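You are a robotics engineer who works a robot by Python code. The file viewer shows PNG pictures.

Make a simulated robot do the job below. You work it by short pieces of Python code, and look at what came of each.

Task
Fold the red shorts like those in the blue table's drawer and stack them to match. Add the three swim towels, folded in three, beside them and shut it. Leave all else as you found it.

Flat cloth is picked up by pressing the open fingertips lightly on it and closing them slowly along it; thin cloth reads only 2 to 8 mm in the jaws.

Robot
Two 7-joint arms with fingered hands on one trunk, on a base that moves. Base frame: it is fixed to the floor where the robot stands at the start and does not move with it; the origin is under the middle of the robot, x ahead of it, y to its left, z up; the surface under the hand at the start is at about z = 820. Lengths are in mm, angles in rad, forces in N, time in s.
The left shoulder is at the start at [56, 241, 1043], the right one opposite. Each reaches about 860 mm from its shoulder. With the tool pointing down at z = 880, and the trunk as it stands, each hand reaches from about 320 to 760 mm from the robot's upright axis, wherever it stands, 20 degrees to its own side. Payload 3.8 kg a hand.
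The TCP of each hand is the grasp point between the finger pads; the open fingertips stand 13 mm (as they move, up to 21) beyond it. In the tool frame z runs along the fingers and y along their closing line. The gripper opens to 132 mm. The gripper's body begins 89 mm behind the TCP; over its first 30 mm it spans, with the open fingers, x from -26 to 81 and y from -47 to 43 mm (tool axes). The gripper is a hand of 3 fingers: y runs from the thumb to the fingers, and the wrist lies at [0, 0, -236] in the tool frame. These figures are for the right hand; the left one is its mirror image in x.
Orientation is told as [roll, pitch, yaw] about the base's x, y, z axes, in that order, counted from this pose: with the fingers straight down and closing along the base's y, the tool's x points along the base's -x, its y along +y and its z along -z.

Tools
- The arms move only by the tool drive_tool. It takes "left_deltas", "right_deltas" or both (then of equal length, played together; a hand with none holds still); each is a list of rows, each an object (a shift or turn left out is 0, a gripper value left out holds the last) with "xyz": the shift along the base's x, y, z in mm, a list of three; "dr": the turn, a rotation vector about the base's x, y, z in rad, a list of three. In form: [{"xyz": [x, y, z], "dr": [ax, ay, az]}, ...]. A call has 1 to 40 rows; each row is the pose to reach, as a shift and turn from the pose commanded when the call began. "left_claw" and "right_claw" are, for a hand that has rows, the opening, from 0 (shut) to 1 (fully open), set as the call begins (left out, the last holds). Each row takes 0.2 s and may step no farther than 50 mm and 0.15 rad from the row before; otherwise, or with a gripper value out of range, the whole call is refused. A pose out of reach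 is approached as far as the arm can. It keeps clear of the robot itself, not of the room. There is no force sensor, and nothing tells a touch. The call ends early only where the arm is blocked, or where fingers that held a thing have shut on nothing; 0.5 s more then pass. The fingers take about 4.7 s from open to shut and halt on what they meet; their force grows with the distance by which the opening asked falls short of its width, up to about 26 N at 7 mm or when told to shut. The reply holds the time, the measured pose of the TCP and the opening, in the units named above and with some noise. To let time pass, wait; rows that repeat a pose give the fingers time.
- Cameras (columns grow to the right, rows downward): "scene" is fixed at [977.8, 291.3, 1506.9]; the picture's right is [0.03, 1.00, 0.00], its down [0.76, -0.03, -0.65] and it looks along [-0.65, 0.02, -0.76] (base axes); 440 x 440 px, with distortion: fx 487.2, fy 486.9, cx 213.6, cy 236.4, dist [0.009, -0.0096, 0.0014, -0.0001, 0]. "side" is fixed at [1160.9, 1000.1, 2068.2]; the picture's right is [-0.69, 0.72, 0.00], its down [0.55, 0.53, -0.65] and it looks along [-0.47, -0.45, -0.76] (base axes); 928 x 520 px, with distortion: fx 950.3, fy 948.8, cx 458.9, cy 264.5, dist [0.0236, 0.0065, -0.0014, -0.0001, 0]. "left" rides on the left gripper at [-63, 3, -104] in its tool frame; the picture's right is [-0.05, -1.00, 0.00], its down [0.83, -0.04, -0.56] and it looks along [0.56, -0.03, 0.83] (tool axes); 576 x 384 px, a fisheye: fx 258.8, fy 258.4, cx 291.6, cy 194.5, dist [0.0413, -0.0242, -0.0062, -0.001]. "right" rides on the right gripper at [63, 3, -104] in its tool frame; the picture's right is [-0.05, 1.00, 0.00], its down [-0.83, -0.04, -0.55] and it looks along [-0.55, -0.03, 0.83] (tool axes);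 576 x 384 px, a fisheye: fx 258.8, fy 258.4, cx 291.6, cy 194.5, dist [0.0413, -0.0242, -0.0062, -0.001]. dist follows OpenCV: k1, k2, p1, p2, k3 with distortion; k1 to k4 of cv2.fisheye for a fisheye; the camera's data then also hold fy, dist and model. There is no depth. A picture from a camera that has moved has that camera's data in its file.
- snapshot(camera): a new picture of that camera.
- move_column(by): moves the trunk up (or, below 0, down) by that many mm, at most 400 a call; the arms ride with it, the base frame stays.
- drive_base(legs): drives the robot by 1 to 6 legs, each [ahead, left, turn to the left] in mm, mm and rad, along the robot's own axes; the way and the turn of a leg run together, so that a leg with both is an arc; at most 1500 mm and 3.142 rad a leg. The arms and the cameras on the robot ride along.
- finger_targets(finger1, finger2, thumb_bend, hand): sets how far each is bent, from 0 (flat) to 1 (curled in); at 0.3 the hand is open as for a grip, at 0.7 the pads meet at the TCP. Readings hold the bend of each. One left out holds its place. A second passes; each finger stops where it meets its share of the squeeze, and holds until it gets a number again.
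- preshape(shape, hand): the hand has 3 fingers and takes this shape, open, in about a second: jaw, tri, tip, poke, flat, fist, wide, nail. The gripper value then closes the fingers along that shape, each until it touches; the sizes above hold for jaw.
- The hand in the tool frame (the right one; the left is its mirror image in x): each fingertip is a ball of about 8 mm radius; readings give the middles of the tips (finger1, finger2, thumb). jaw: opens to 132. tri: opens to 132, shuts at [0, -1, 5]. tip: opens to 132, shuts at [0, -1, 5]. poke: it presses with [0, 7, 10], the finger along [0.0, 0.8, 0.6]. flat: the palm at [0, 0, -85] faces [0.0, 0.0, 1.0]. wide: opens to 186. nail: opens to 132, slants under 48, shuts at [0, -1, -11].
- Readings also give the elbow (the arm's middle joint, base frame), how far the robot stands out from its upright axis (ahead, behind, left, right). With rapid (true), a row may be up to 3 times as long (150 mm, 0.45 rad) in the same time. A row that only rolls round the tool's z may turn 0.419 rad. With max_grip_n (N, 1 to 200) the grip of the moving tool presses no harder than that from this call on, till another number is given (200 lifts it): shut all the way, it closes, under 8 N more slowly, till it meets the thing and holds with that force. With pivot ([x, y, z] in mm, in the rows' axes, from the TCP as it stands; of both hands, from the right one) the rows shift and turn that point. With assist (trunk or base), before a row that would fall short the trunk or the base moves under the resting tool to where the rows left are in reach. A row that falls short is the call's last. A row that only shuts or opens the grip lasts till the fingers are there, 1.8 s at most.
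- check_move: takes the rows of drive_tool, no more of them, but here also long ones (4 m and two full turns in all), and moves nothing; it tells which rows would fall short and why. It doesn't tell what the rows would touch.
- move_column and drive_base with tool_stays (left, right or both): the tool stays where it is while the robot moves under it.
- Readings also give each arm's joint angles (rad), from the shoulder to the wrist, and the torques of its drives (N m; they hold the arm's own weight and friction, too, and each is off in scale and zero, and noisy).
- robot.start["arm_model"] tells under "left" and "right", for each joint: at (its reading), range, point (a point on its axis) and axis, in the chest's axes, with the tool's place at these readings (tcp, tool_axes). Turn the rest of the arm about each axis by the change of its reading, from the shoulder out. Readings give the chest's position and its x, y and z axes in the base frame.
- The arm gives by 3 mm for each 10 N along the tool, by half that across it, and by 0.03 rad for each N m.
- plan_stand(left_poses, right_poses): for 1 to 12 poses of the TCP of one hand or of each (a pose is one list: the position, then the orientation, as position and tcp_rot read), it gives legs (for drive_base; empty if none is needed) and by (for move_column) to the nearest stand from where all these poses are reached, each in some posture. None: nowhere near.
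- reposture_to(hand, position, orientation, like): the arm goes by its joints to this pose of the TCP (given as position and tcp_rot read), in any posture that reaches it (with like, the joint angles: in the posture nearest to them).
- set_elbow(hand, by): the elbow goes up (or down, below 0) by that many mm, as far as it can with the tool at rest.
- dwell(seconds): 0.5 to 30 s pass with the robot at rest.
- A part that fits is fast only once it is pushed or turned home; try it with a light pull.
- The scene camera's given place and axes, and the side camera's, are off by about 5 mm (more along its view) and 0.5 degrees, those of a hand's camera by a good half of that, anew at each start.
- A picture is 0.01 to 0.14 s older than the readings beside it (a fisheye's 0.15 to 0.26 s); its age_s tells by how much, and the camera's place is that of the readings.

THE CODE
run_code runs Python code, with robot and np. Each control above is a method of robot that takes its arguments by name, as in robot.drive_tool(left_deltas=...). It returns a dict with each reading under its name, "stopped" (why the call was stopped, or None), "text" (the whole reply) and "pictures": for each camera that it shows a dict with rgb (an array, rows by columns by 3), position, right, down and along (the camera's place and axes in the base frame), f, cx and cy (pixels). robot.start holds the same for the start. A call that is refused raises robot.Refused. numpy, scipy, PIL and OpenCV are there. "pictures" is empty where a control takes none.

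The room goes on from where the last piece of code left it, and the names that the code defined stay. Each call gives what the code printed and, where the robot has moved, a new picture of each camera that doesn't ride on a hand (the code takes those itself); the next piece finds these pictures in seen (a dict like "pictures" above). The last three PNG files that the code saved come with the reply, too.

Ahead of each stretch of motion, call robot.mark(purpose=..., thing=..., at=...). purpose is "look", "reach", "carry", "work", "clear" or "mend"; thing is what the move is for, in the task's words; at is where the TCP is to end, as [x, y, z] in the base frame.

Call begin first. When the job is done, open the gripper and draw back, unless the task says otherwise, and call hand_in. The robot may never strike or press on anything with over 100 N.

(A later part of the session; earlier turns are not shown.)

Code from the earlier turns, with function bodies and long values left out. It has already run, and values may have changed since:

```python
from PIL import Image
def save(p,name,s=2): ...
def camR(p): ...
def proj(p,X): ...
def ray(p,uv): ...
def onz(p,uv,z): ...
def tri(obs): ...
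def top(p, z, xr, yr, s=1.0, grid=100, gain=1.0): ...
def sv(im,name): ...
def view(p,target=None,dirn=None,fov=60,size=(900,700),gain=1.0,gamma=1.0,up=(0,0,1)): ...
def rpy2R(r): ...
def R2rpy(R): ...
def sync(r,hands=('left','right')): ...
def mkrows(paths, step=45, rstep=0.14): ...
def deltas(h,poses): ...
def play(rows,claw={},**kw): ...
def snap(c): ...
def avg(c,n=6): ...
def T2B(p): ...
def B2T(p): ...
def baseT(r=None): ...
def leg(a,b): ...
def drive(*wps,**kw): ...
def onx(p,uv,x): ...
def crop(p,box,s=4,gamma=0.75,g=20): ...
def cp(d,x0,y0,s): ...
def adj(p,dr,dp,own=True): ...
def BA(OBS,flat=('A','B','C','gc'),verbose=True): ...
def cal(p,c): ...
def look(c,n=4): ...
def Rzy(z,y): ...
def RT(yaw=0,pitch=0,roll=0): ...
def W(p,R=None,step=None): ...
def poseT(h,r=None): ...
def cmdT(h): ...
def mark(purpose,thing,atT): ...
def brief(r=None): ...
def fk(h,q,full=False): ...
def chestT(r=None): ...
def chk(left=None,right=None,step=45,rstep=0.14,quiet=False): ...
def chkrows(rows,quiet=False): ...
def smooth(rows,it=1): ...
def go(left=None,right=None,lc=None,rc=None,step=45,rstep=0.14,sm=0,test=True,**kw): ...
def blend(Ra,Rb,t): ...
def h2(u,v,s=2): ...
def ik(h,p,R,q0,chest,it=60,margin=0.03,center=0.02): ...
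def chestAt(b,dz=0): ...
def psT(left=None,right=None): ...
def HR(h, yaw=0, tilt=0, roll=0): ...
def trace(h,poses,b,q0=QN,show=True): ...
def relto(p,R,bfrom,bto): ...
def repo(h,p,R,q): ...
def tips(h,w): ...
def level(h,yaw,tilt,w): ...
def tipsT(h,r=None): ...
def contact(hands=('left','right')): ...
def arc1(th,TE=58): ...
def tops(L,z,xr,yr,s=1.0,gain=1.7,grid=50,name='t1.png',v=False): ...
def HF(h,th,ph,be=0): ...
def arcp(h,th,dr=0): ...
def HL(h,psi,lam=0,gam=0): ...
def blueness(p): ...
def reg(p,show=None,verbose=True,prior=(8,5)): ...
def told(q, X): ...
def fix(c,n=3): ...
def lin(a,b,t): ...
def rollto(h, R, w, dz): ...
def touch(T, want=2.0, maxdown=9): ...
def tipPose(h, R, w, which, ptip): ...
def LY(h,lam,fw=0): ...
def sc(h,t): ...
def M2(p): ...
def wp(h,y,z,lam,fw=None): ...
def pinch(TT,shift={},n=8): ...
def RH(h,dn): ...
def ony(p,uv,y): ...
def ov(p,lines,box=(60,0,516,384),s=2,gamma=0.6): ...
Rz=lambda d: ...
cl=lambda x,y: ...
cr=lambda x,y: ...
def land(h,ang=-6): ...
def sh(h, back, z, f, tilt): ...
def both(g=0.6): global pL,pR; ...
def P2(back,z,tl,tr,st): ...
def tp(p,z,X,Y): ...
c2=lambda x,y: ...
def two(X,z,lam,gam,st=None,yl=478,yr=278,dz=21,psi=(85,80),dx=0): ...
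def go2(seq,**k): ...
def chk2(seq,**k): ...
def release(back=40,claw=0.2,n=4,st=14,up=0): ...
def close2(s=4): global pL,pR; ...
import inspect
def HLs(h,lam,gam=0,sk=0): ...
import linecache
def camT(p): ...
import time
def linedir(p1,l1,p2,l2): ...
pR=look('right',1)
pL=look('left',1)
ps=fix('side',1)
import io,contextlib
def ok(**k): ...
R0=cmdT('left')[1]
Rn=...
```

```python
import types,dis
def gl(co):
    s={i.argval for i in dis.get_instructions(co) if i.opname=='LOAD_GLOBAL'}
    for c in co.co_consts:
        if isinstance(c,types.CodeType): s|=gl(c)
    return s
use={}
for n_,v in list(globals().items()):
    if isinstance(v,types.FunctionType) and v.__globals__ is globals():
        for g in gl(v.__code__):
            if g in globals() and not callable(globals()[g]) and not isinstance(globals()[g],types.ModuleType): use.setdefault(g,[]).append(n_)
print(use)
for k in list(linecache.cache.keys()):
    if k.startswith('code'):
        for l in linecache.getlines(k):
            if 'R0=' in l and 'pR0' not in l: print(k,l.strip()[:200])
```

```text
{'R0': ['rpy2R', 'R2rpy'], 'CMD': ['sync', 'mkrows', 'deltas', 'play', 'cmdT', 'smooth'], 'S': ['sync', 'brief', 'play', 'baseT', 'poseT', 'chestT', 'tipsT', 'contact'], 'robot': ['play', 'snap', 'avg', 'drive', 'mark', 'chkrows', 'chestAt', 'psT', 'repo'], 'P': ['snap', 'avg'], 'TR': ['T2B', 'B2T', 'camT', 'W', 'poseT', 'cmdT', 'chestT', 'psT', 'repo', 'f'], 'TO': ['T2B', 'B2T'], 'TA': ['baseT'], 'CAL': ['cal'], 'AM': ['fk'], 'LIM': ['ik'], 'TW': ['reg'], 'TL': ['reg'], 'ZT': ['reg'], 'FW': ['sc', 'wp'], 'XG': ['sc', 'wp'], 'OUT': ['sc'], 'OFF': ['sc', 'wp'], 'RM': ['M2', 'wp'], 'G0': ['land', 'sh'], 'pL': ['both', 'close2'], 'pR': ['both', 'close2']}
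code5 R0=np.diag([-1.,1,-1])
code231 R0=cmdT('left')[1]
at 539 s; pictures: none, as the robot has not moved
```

```python
R0=np.diag([-1.,1,-1])
print(HL('left',90,42,40).round(2),cmdT('left')[1].round(2))
Rnow=cmdT('left')[1]
for pos in ([40,400,1285],[20,330,1285]):
  for lam,gam in ((55,50),(55,80),(65,70),(50,65)):
    best=None
    for psi in (135,150,165,180,195):
        Rn=HL('left',psi,lam,gam)
        if ok(left=[W((np.array(pos)+[90,430,1245])/2,blend(Rnow,Rn,0.5)),W(pos,Rn)]): best=psi
        else: break
    print(pos,lam,gam,best)
for B_ in ([70,370,1060],[50,300,1060]):
  for az in (100,115,130,145):
    Rn=HL('right',az,70,az);p=np.array(B_,float)
    print(B_,az,ok(right=[W(p-Rn[:,2]*120,Rn),W(p,Rn)]))
```

```text
[[ 0.13  0.85  0.51]
 [ 0.89  0.13 -0.43]
 [-0.43  0.51 -0.74]] [[ 0.13  0.85  0.51]
 [ 0.89  0.13 -0.43]
 [-0.43  0.51 -0.74]]
[40, 400, 1285] 55 50 150
[40, 400, 1285] 55 80 150
[40, 400, 1285] 65 70 150
[40, 400, 1285] 50 65 150
[20, 330, 1285] 55 50 165
[20, 330, 1285] 55 80 165
[20, 330, 1285] 65 70 165
[20, 330, 1285] 50 65 150
[70, 370, 1060] 100 True
[70, 370, 1060] 115 True
[70, 370, 1060] 130 False
[70, 370, 1060] 145 False
[50, 300, 1060] 100 True
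[50, 300, 1060] 115 True
[50, 300, 1060] 130 False
[50, 300, 1060] 145 False
at 539 s; pictures: scene, side
```

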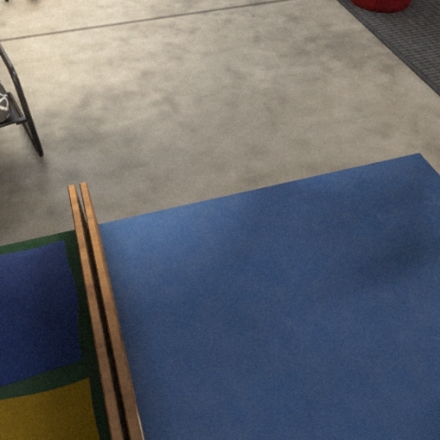

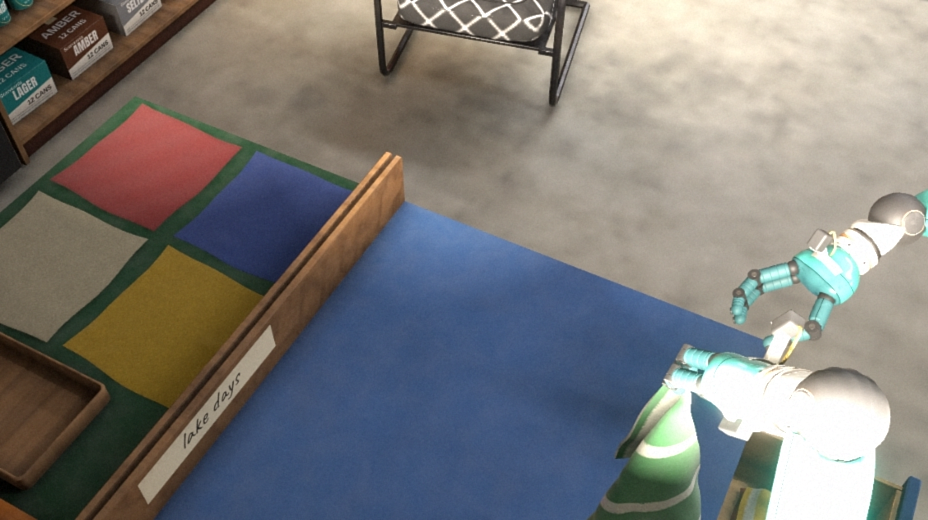

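```python
Rn=HL('left',165,55,80)
L=[W([60,385,1275],blend(Rnow,Rn,0.45),16),W([30,335,1285],Rn,12)]
RRv=HL('right',105,74,105)
Rr=[W([70,140,1075],HL('right',78,72,80)),W([100,125,1085],RRv)]
print(chk(left=L,right=Rr))
mark('work','green swim towel',[30,335,1285])
go(left=L,right=Rr,sm=1,rstep=0.1)
brief()
pR=look('right',1);pL=look('left',1);ps=fix('side',1)
sv(np.hstack([crop(pL,(130,0,480,290),3,1.1,40),crop(pR,(120,0,420,290),3,0.9,20)]),'a.png')
```

```text
9 rows: left hand would fall short: row 9 (row 9: joint 7 at its end (1 is at the shoulder); short by 5.0 mm and 0.052 rad; another posture of the arm reaches the last pose)
False
13 rows: left hand would fall short: row 13 (row 13: joint 7 at its end (1 is at the shoulder); short by 5.0 mm and 0.052 rad; another posture of the arm reaches the last pose)
Traceback (most recent call last):
  File "code235", line 7, in <module>
    go(left=L,right=Rr,sm=1,rstep=0.1)
    ~~^^^^^^^^^^^^^^^^^^^^^^^^^^^^^^^^
  File "code17", line 15, in go
    chkrows(rows);raise RuntimeError('not in reach')
                  ^^^^^^^^^^^^^^^^^^^^^^^^^^^^^^^^^^
RuntimeError: not in reach
at 539 s; pictures: scene, side
```

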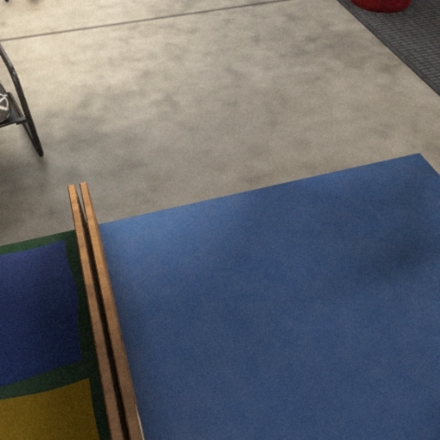

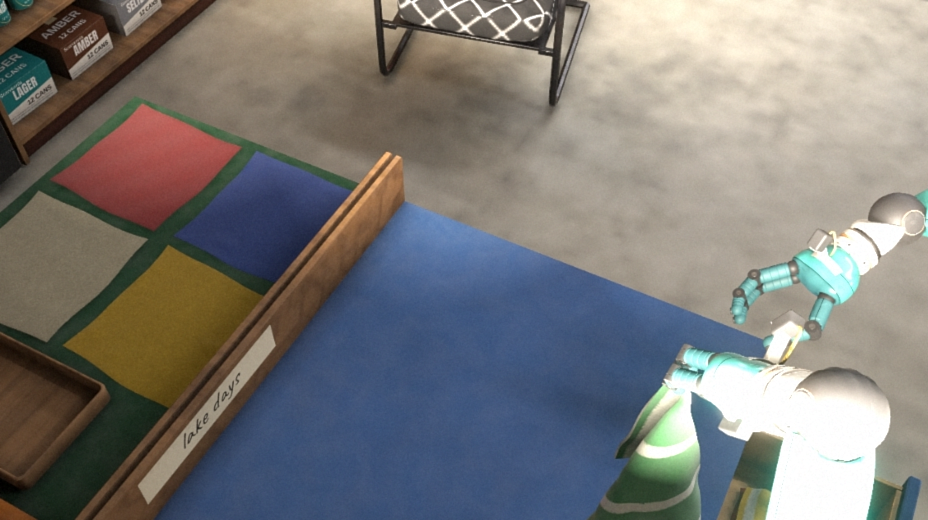

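```python
Rn=HL('left',160,55,80)
L=[W([60,385,1275],blend(Rnow,Rn,0.45),16),W([28,335,1285],Rn,12)]
go(left=L,right=Rr,sm=1,rstep=0.1)
brief()
pR=look('right',1);pL=look('left',1);ps=fix('side',1)
sv(np.hstack([crop(pL,(130,0,480,290),3,1.1,40),crop(pR,(120,0,420,290),3,0.9,20)]),'a.png')
```

```text
t 542.4 stopped None baseT [-4.61082e+02  3.43124e+02  1.00000e-03] trunk [-343.0, 138.0] out [670.0, 280.0, 400.0, 520.0]
left [  29.3  335.1 1284.8] z [ 0.14 -0.81 -0.57] y [ 0.27 -0.53  0.81] w 0.0 bend [0.72, 0.72, 0.7] q [2.278, 0.841, -0.422, 1.382, -1.278, 1.628, -3.009] elb [ -70.  665. 1164.]
right [ 101.5  123.9 1083. ] z [-0.25  0.93 -0.28] y [ 0.97  0.26 -0.01] w 43.4 bend [0.56, 0.57, 0.57] q [1.969, 1.325, -1.216, 1.03, -0.185, 1.702, -3.002] elb [-134. -116. 1098.]
at 543 s; pictures: scene, side, a.png
```

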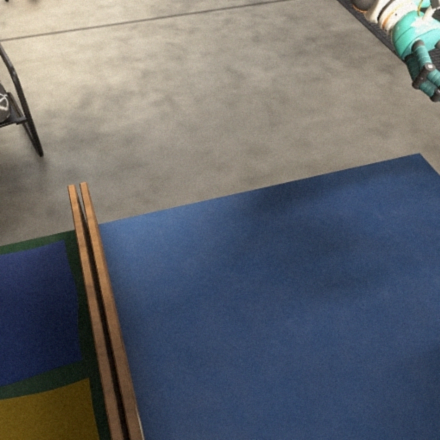

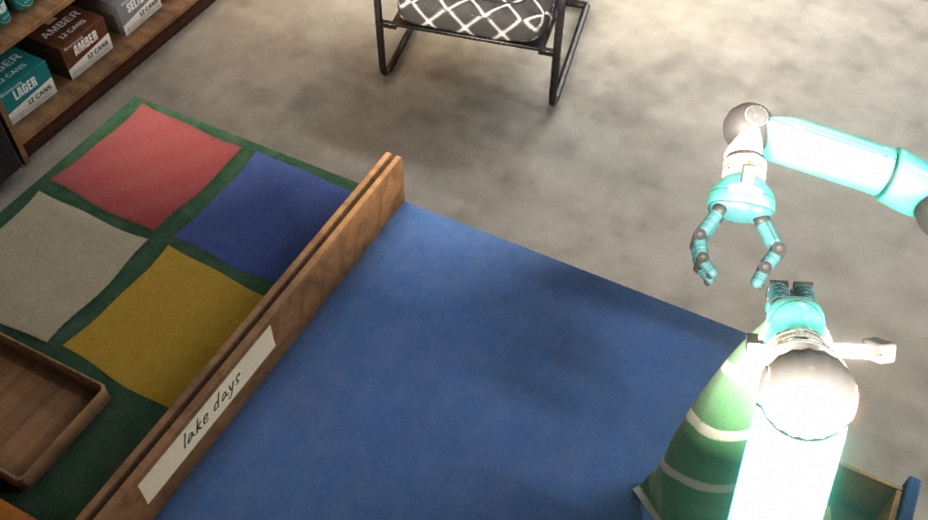

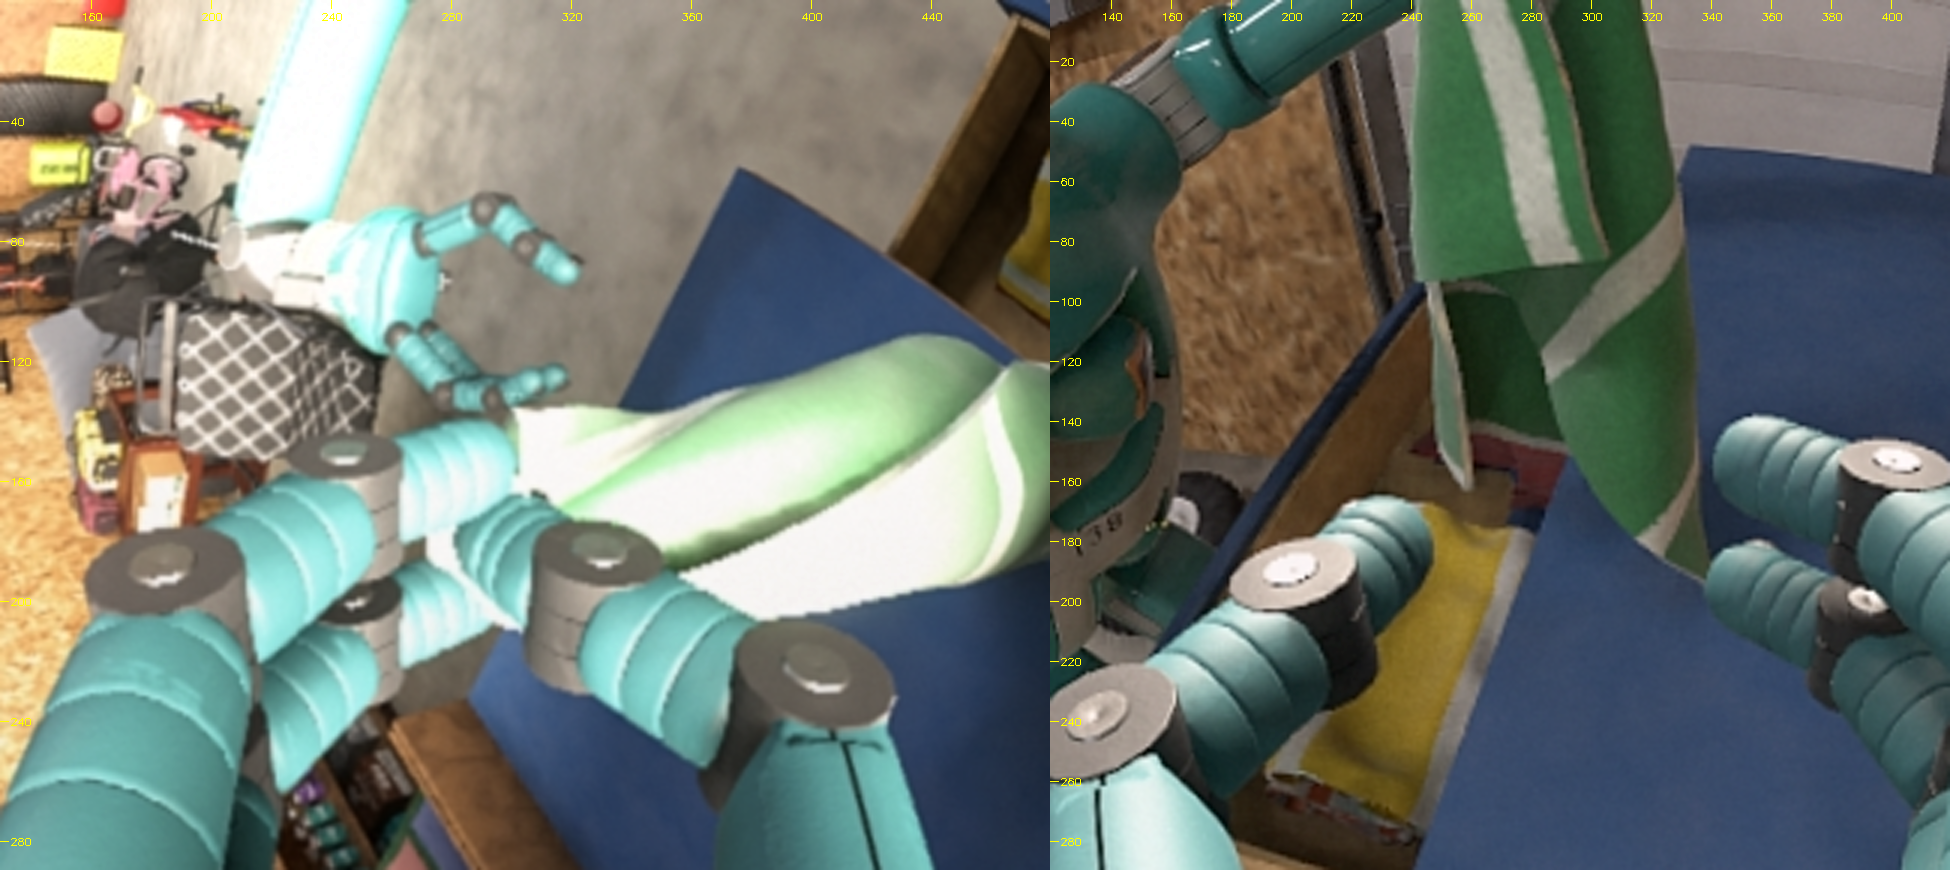

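```python
ims=[]
for i in range(3):
    pR=look('right',1);ims.append(crop(pR,(210,0,370,200),4,0.8,20));time.sleep(0.4)
pL=look('left',1);ps=fix('side',1);pc=fix('scene',1)
sv(np.hstack(ims),'a.png');sv(crop(pL,(270,60,540,260),4,1.3,20),'b.png');print(pR['position'],pL['position'])
```

```text
[ 125.93790652   46.34686885 1170.29674221] [ -46.8049652   403.68009887 1357.02797013]
at 546 s; pictures: a.png, b.png
```

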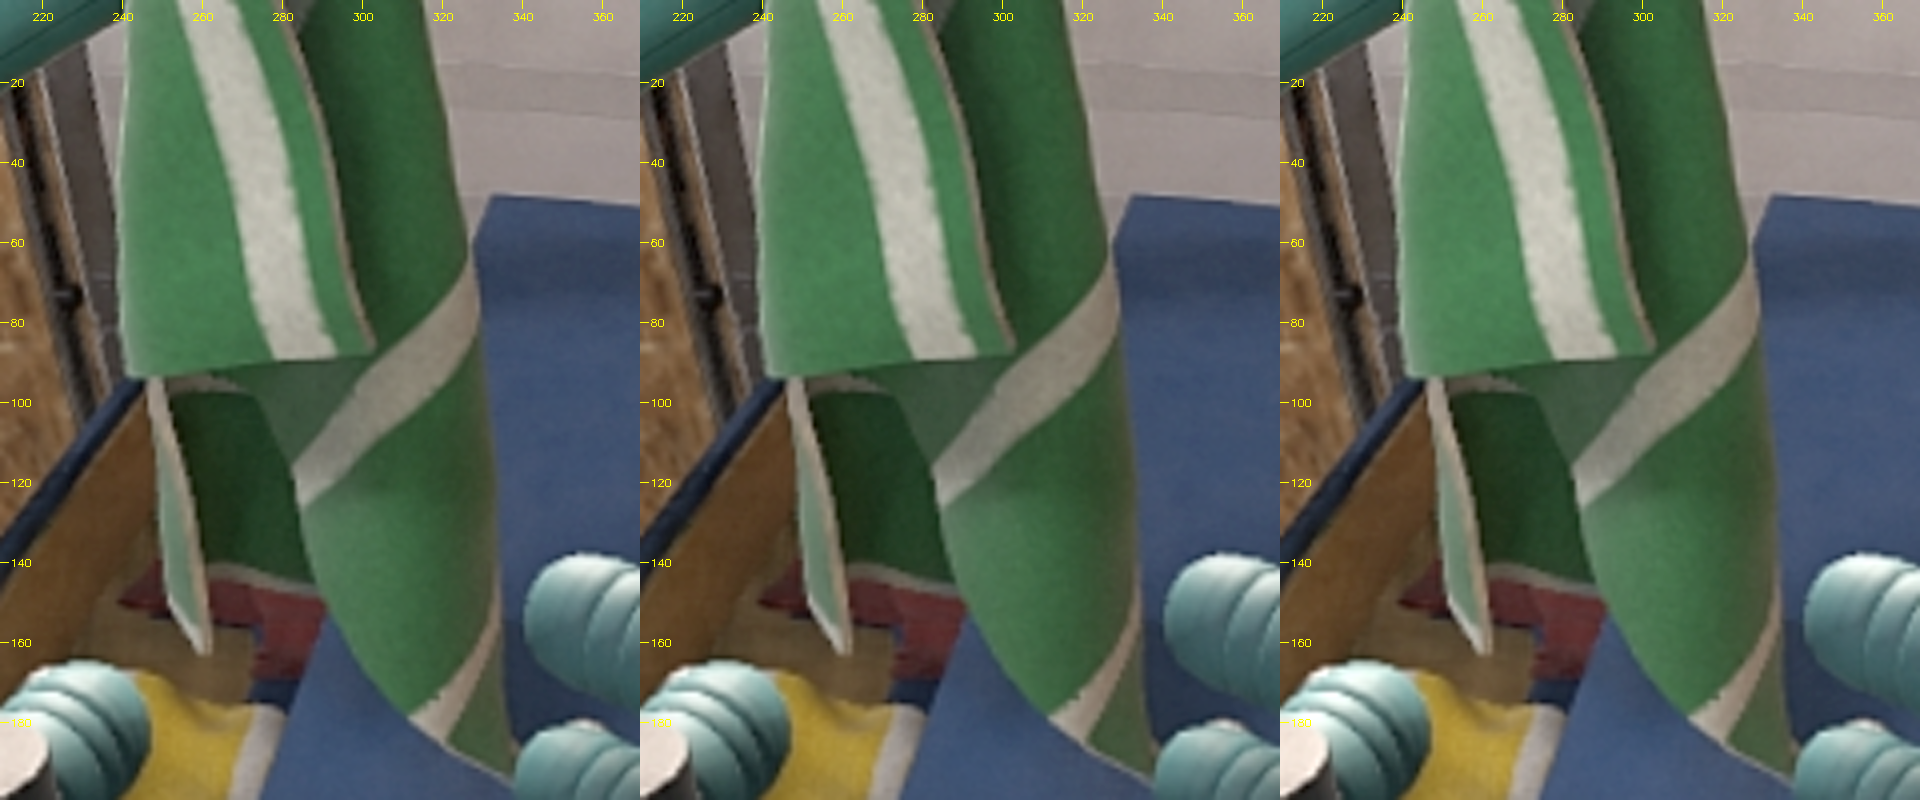

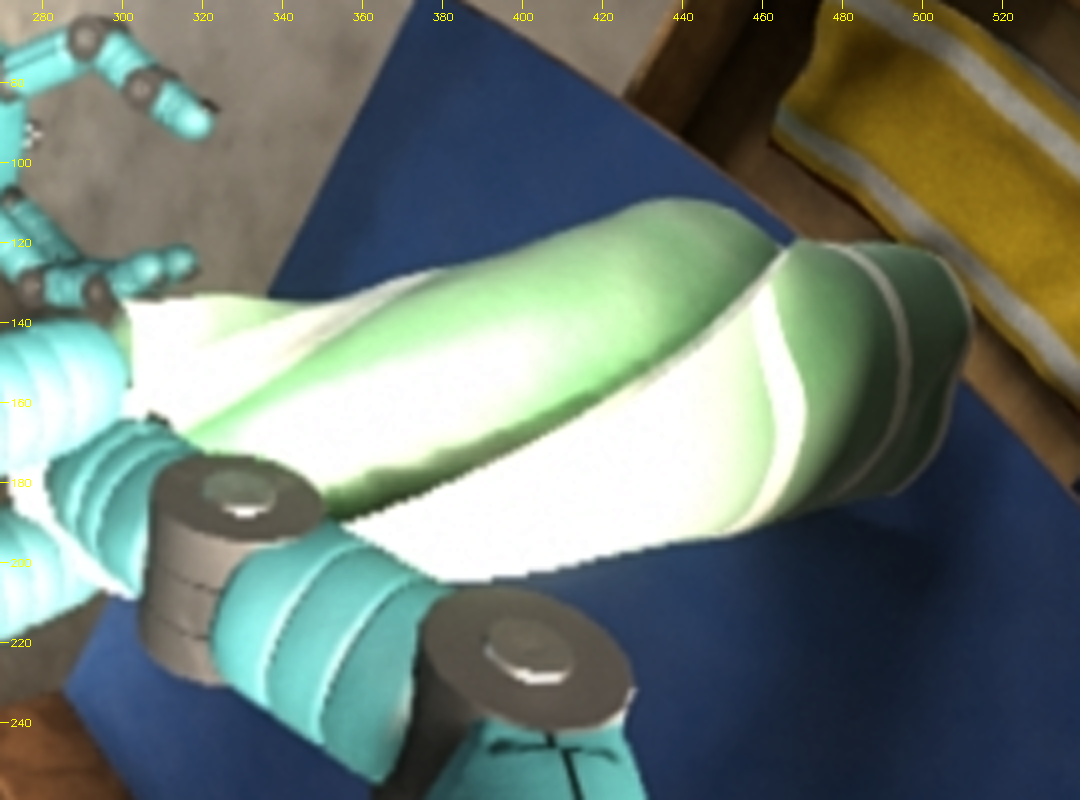

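```python
pR1=pR;uv1=(302.5,86.5)
d=ray(pR,[uv1])[0];o=np.array(pR['position'])
for s_ in (240,260,280,300,320,340):
    q=o+d*s_;print(s_,q.round(),np.linalg.norm(q-[38,338,1292]).round(),proj(pL,[q]).round(),proj(ps,[q]).round(),proj(pc,[q]).round())
for az in (112,118,124):
  for lam in (66,78):
    for psi in (az,az-20):
        Rn=HL('right',psi,lam,az);p=np.array([48,318,1075.]);print(az,lam,psi,ok(right=[W(p-Rn[:,2]*90,Rn),W(p,Rn)]))
```

```text
240 [  77.  257. 1066.] 243.0 [[380. 146.]] [[716. 358.]] [[529. 140.]]
260 [  73.  274. 1057.] 246.0 [[394. 152.]] [[713. 373.]] [[537. 152.]]
280 [  69.  292. 1048.] 250.0 [[408. 158.]] [[711. 388.]] [[545. 164.]]
300 [  65.  310. 1040.] 255.0 [[422. 164.]] [[708. 404.]] [[553. 176.]]
320 [  61.  327. 1031.] 262.0 [[436. 170.]] [[705. 419.]] [[561. 188.]]
340 [  57.  345. 1022.] 270.0 [[450. 176.]] [[702. 435.]] [[570. 200.]]
112 66 112 True
112 66 92 True
112 78 112 True
112 78 92 True
118 66 118 True
118 66 98 True
118 78 118 True
118 78 98 True
124 66 124 True
124 66 104 True
124 78 124 True
124 78 104 True
at 546 s; pictures: scene, side
```

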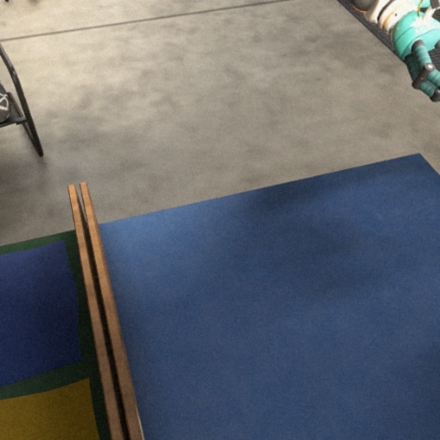

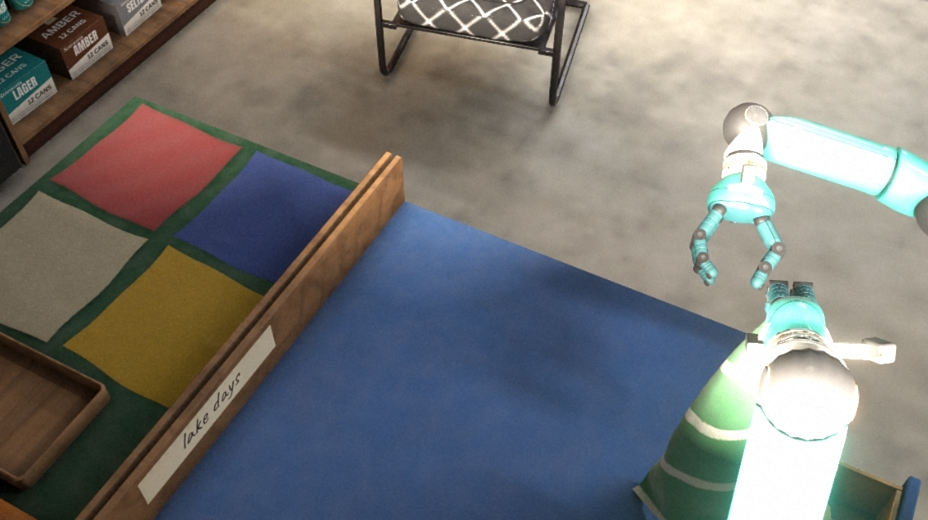

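```python
RG=HL('right',124,74,124);print(RG.round(2))
pG=np.array([50,306,1070.])
mark('reach','green swim towel',pG)
go(right=[W(pG-RG[:,2]*85,RG,25)],rc=0.36)
pR=look('right',1);pR2=pR
brief()
sv(np.hstack([crop(pR1,(210,0,410,220),4,0.8,20),crop(pR,(200,20,400,240),4,0.8,20)]),'a.png')
```

```text
[[-0.15  0.83 -0.54]
 [ 0.23  0.56  0.8 ]
 [ 0.96 -0.   -0.28]]
t 547.9 stopped None baseT [-4.61082e+02  3.43124e+02  1.00000e-03] trunk [-343.0, 138.0] out [740.0, 280.0, 400.0, 410.0]
left [  29.1  335.2 1285.3] z [ 0.14 -0.81 -0.57] y [ 0.27 -0.53  0.81] w 0.0 bend [0.72, 0.72, 0.7] q [2.279, 0.841, -0.422, 1.382, -1.278, 1.628, -3.007] elb [ -70.  665. 1165.]
right [  97.1  237.4 1091.8] z [-0.54  0.8  -0.28] y [ 0.83  0.56 -0.  ] w 46.8 bend [0.56, 0.56, 0.56] q [2.084, 0.93, -1.18, 0.756, -0.257, 1.909, -3.009] elb [ -63.   -8. 1096.]
at 548 s; pictures: scene, side, a.png
```

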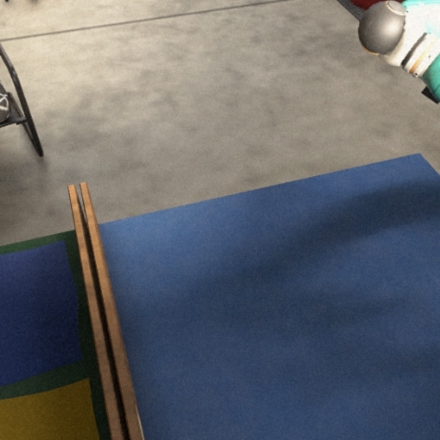

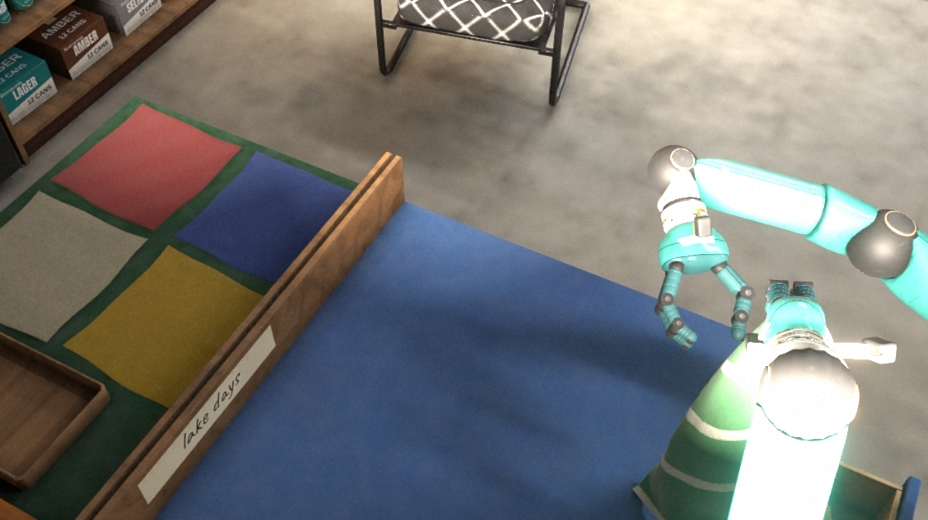

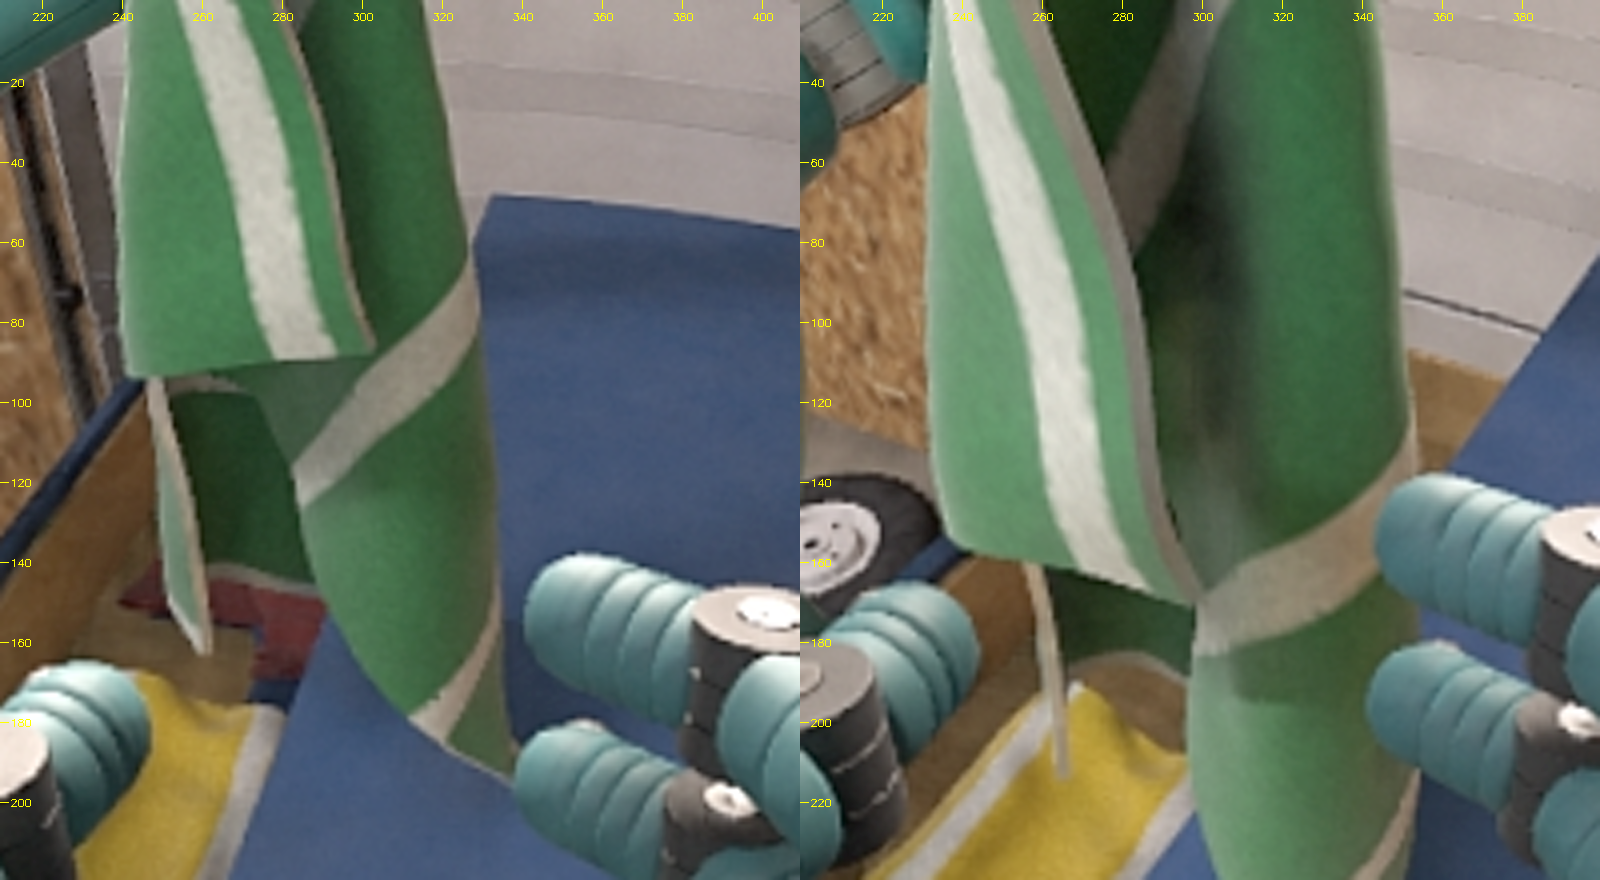

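```python
pts={}
for nm,a,b in (('tip',(302,87),(297,171)),('sa',(293,88),(286,166.5)),('sb',(278,89),(270,162)),('body stripe top',(283,116),(298,171)),('body stripe bot',(285,126),(298,183))):
    pts[nm],e_=tri([(pR1,a),(pR2,b)]);print(nm,pts[nm].round(1),np.round(e_,1))
e1=[(298.5,76),(295,62),(293,48),(290,32),(286,18)]
e2=np.array([(297,171),(289,158),(285,140),(283,120),(280,95),(274,70),(263,45),(252,20)],float)
E=np.vstack([np.linspace(a,b,15) for a,b in zip(e2[:-1],e2[1:])])
for u in e1:
    best=min(((tri([(pR1,u),(pR2,tuple(v))]),v) for v in E),key=lambda t:t[0][1][0])
    print(u,best[0][0].round(),np.round(best[0][1],1),best[1].round())
for nm in pts: print(nm,((pts[nm]-pG)@RG).round(1))
```

```text
tip [  73.1  275.5 1055.5] [0.7 0.7]
sa [  63.1  277.3 1053.2] [0.3 0.3]
sb [  47.4  278.2 1050.2] [0.8 0.8]
body stripe top [ 27.9 344.2 974.3] [0.1 0.1]
body stripe bot [ 31.4 338.2 961.7] [0.1 0.1]
(298.5, 76) [  70.  272. 1069.] [0. 0.] [289. 157.]
(295, 62) [  67.  273. 1083.] [0. 0.] [285. 137.]
(293, 48) [  66.  276. 1096.] [0. 0.] [283. 116.]
(290, 32) [  63.  278. 1111.] [0.1 0.1] [279.  91.]
(286, 18) [  60.  278. 1124.] [0.2 0.2] [273.  68.]
tip [-24.4   2.1 -32.7]
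sa [-24.8  -5.2 -25.3]
sb [-25.  -17.7 -15.3]
body stripe top [-79.8   3.1  68.7]
body stripe bot [-93.9   2.6  65.5]
at 548 s; pictures: none, as the robot has not moved
```

```python
pG2=pG+RG@np.array([1,-19.5,-24]);print(pG2)
mark('reach','green swim towel',pG2)
go(right=[W(pG2-RG[:,2]*25+RG[:,1]*3,RG,20),W(pG2,RG,12)],sm=1)
p1=look('right',1)
play({'right':[W(pG2,RG)]},{'right':0})
brief();pR=look('right',1)
sv(np.hstack([crop(p1,(170,40,420,290),3,0.9,20),crop(pR,(170,40,420,290),3,0.9,20)]),'a.png')
```

```text
[  46.58037013  276.19812259 1077.57655824]
t 552.8 stopped None baseT [-4.61082e+02  3.43124e+02  1.00000e-03] trunk [-343.0, 138.0] out [690.0, 280.0, 400.0, 470.0]
left [  29.3  335.6 1284.8] z [ 0.14 -0.81 -0.57] y [ 0.27 -0.53  0.81] w 0.0 bend [0.72, 0.72, 0.7] q [2.278, 0.841, -0.422, 1.382, -1.278, 1.628, -3.007] elb [ -71.  665. 1164.]
right [  48.   275.4 1076.7] z [-0.53  0.8  -0.28] y [ 0.83  0.56 -0.  ] w 0.0 bend [0.7, 0.7, 0.7] q [1.932, 1.042, -1.011, 1.203, -0.319, 1.635, -2.892] elb [ -81.  -51. 1069.]
at 553 s; pictures: scene, side, a.png
```

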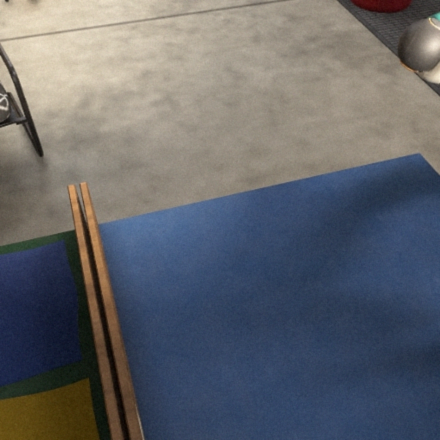

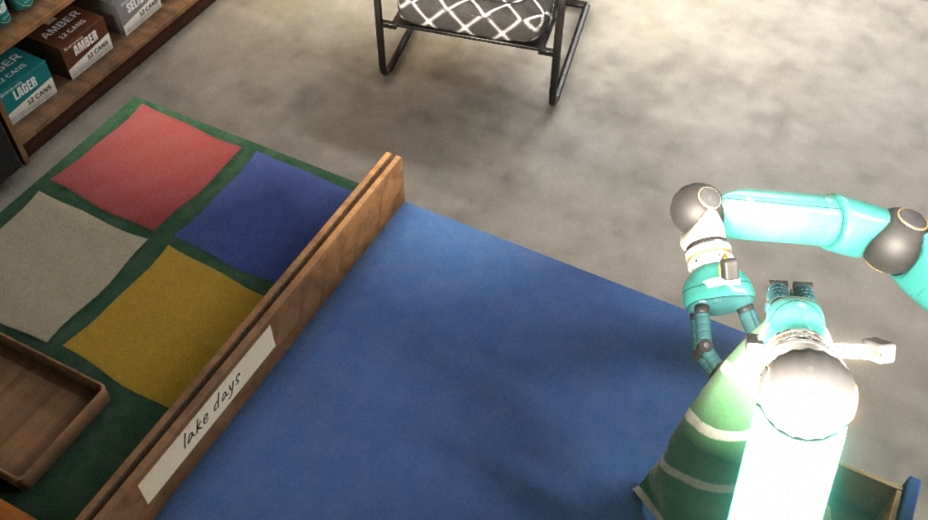

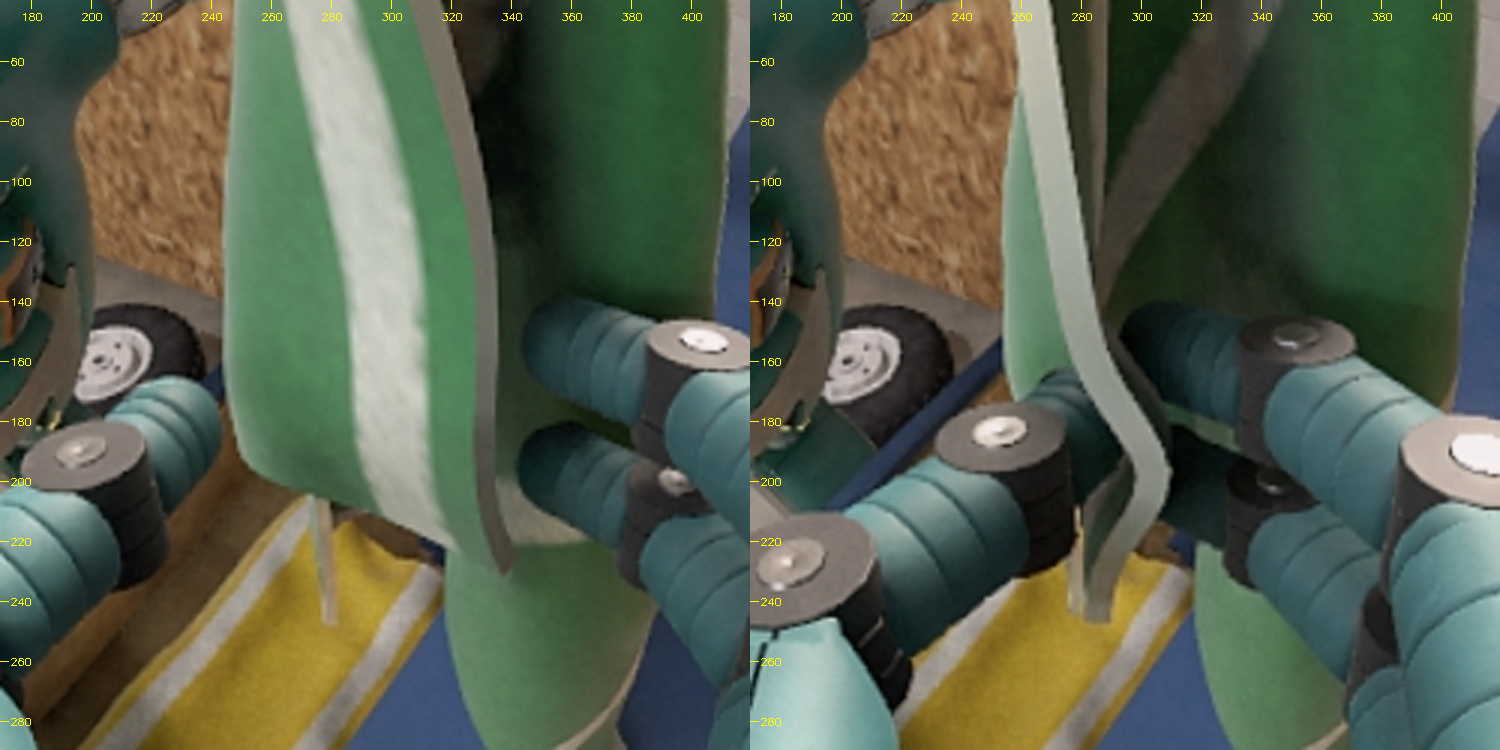

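```python
L=[W([35,385,1280],HL('left',135,50,66),20),W([42,450,1272],HL('left',108,45,52),22),W([45,488,1268],HL('left',88,42,40),22)]
Rr=[W([47,272,1108],HL('right',110,68,104),20),W([48,272,1175],HL('right',95,56,74),22),W([52,278,1275],HL('right',82,42,40),26)]
for a,b in zip(L,Rr): print(np.linalg.norm(a[0]-b[0]))
print(chk(left=L,right=Rr))
mark('work','green swim towel',[52,278,1275])
go(left=L,right=Rr,sm=1)
brief();pL=look('left',1);pR=look('right',1)
sv(np.hstack([crop(pL,(60,0,516,384),2,1.2,40),crop(pR,(60,0,516,384),2,1.2,40)]),'a.png')
```

```text
206.14800508372613
202.80285994038638
210.23320384753697
11 rows: every row is in reach
True
t 555.9 stopped None baseT [-4.61082e+02  3.43124e+02  1.00000e-03] trunk [-343.0, 138.0] out [540.0, 280.0, 500.0, 450.0]
left [  46.1  488.3 1268. ] z [ 0.51 -0.43 -0.74] y [0.85 0.16 0.5 ] w 0.0 bend [0.72, 0.72, 0.7] q [2.449, 1.229, -0.724, 1.56, -1.34, 1.778, -2.007] elb [-143.  760. 1207.]
right [  53.7  277.8 1273.2] z [ 0.52  0.43 -0.74] y [ 0.86 -0.25  0.45] w 0.0 bend [0.7, 0.7, 0.7] q [2.719, 1.143, -1.134, 1.506, -1.243, 1.56, -1.847] elb [-156.  -36. 1258.]
at 556 s; pictures: scene, side, a.png
```

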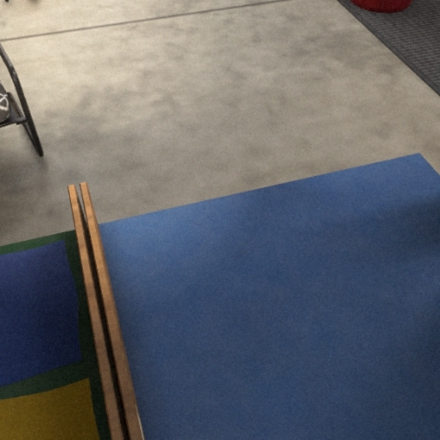

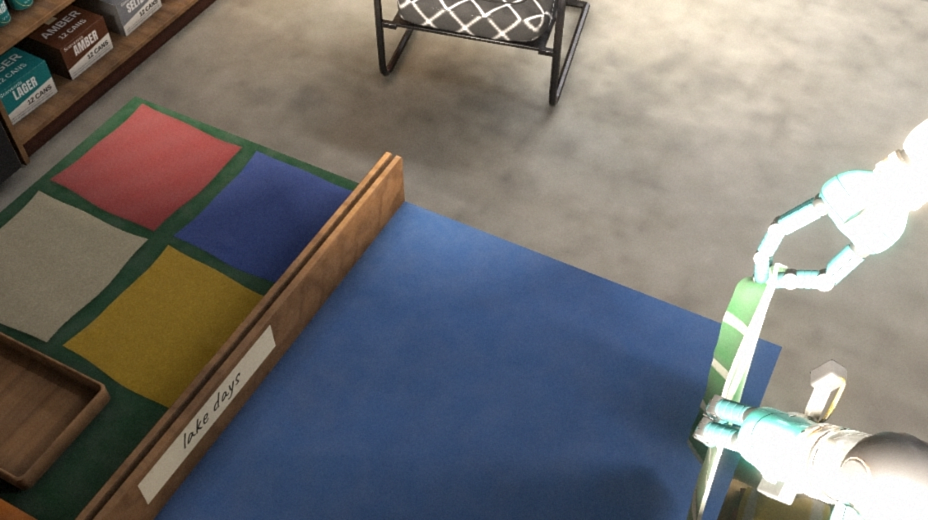

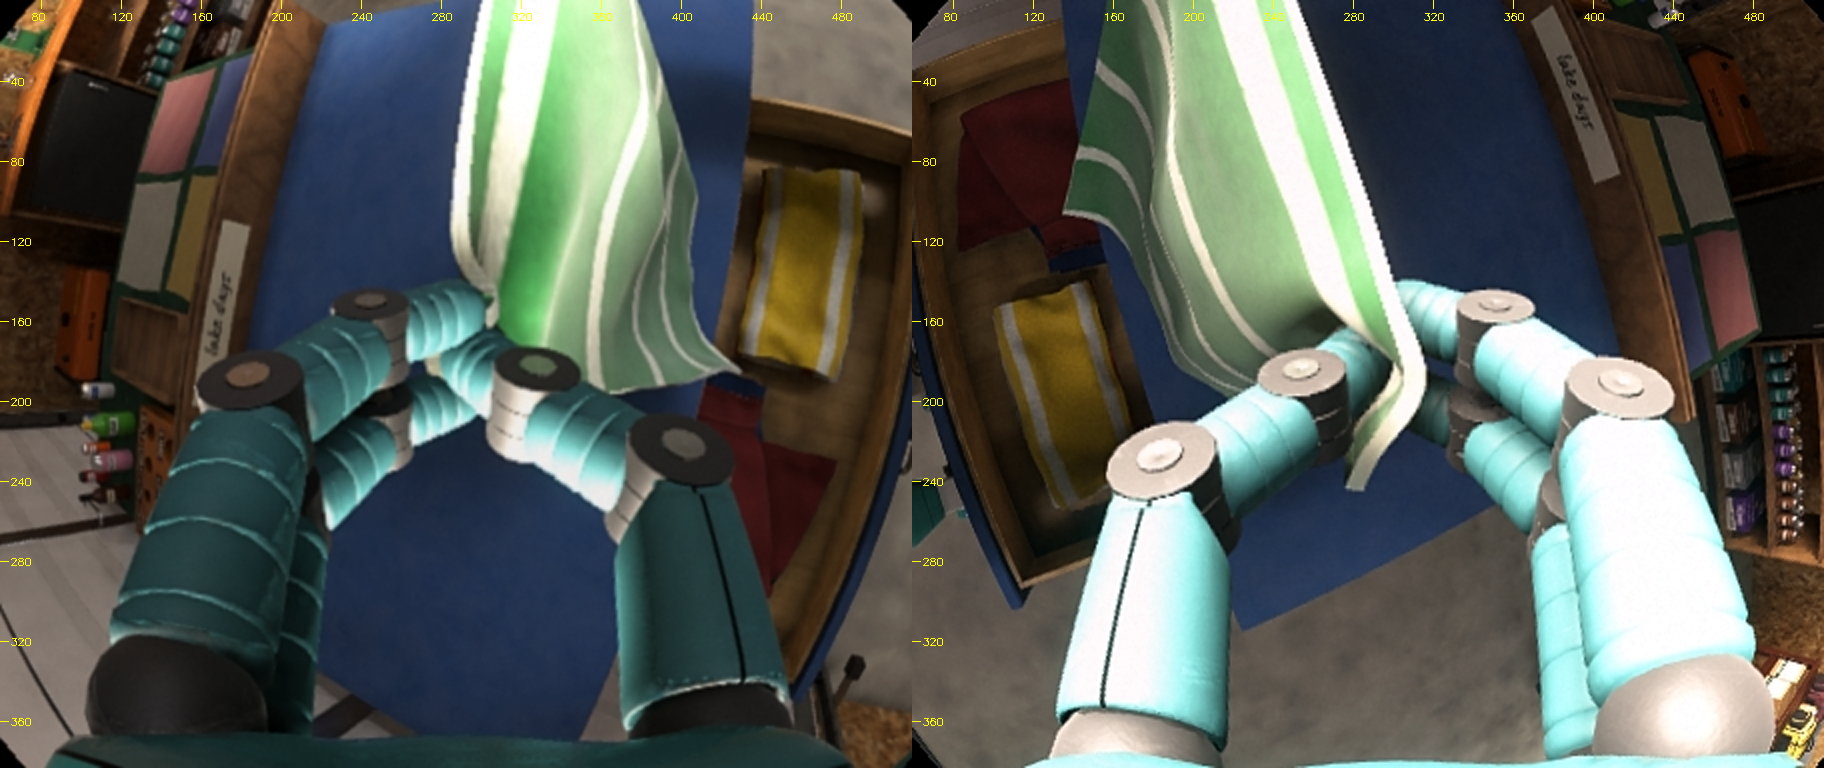

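```python
kw=dict(yl=486,yr=280,dz=-3,dx=7,psi=(88,82))
seq=[two(-10,1260,40,42,22,**kw),two(-13,1185,36,45,28,**kw),two(70,1155,36,42,28,**kw),two(200,1050,38,35,30,**kw),two(318,1000,42,26,26,**kw)]
print(chk2(seq))
mark('work','green swim towel',[318,486,1000])
go2(seq,sm=1)
brief();both(0.8)
ps=fix('side',3)
tops([pL],816,(0,400),(200,560),2.0,gain=1.3,name='t1.png');im=np.array(Image.open('t1.png'));tops([pR],826,(0,400),(200,560),2.0,gain=1.3,name='t1.png');im2=np.array(Image.open('t1.png'));tops([ps],823,(0,400),(200,560),2.0,gain=1.3,name='t1.png');sv(np.hstack([im,im2,np.array(Image.open('t1.png'))]),'t1.png')
```

```text
21 rows: every row is in reach
True
t 564.7 stopped None baseT [-4.61179e+02  3.43151e+02  1.00000e-03] trunk [-343.0, 138.0] out [800.0, 280.0, 440.0, 370.0]
left [ 319.   486.3 1000.8] z [ 0.6  -0.29 -0.75] y [0.8  0.14 0.59] w 0.0 bend [0.72, 0.72, 0.7] q [2.004, 0.934, -0.965, 1.138, -1.791, 1.19, -2.447] elb [ -64.  703. 1081.]
right [326.4 278.8 995.9] z [ 0.6   0.29 -0.74] y [ 0.8  -0.23  0.56] w 0.0 bend [0.7, 0.7, 0.7] q [2.185, 0.805, -1.283, 1.037, -1.667, 1.047, -2.232] elb [ -53.   37. 1116.]
at 565 s; pictures: scene, side, a.png
```

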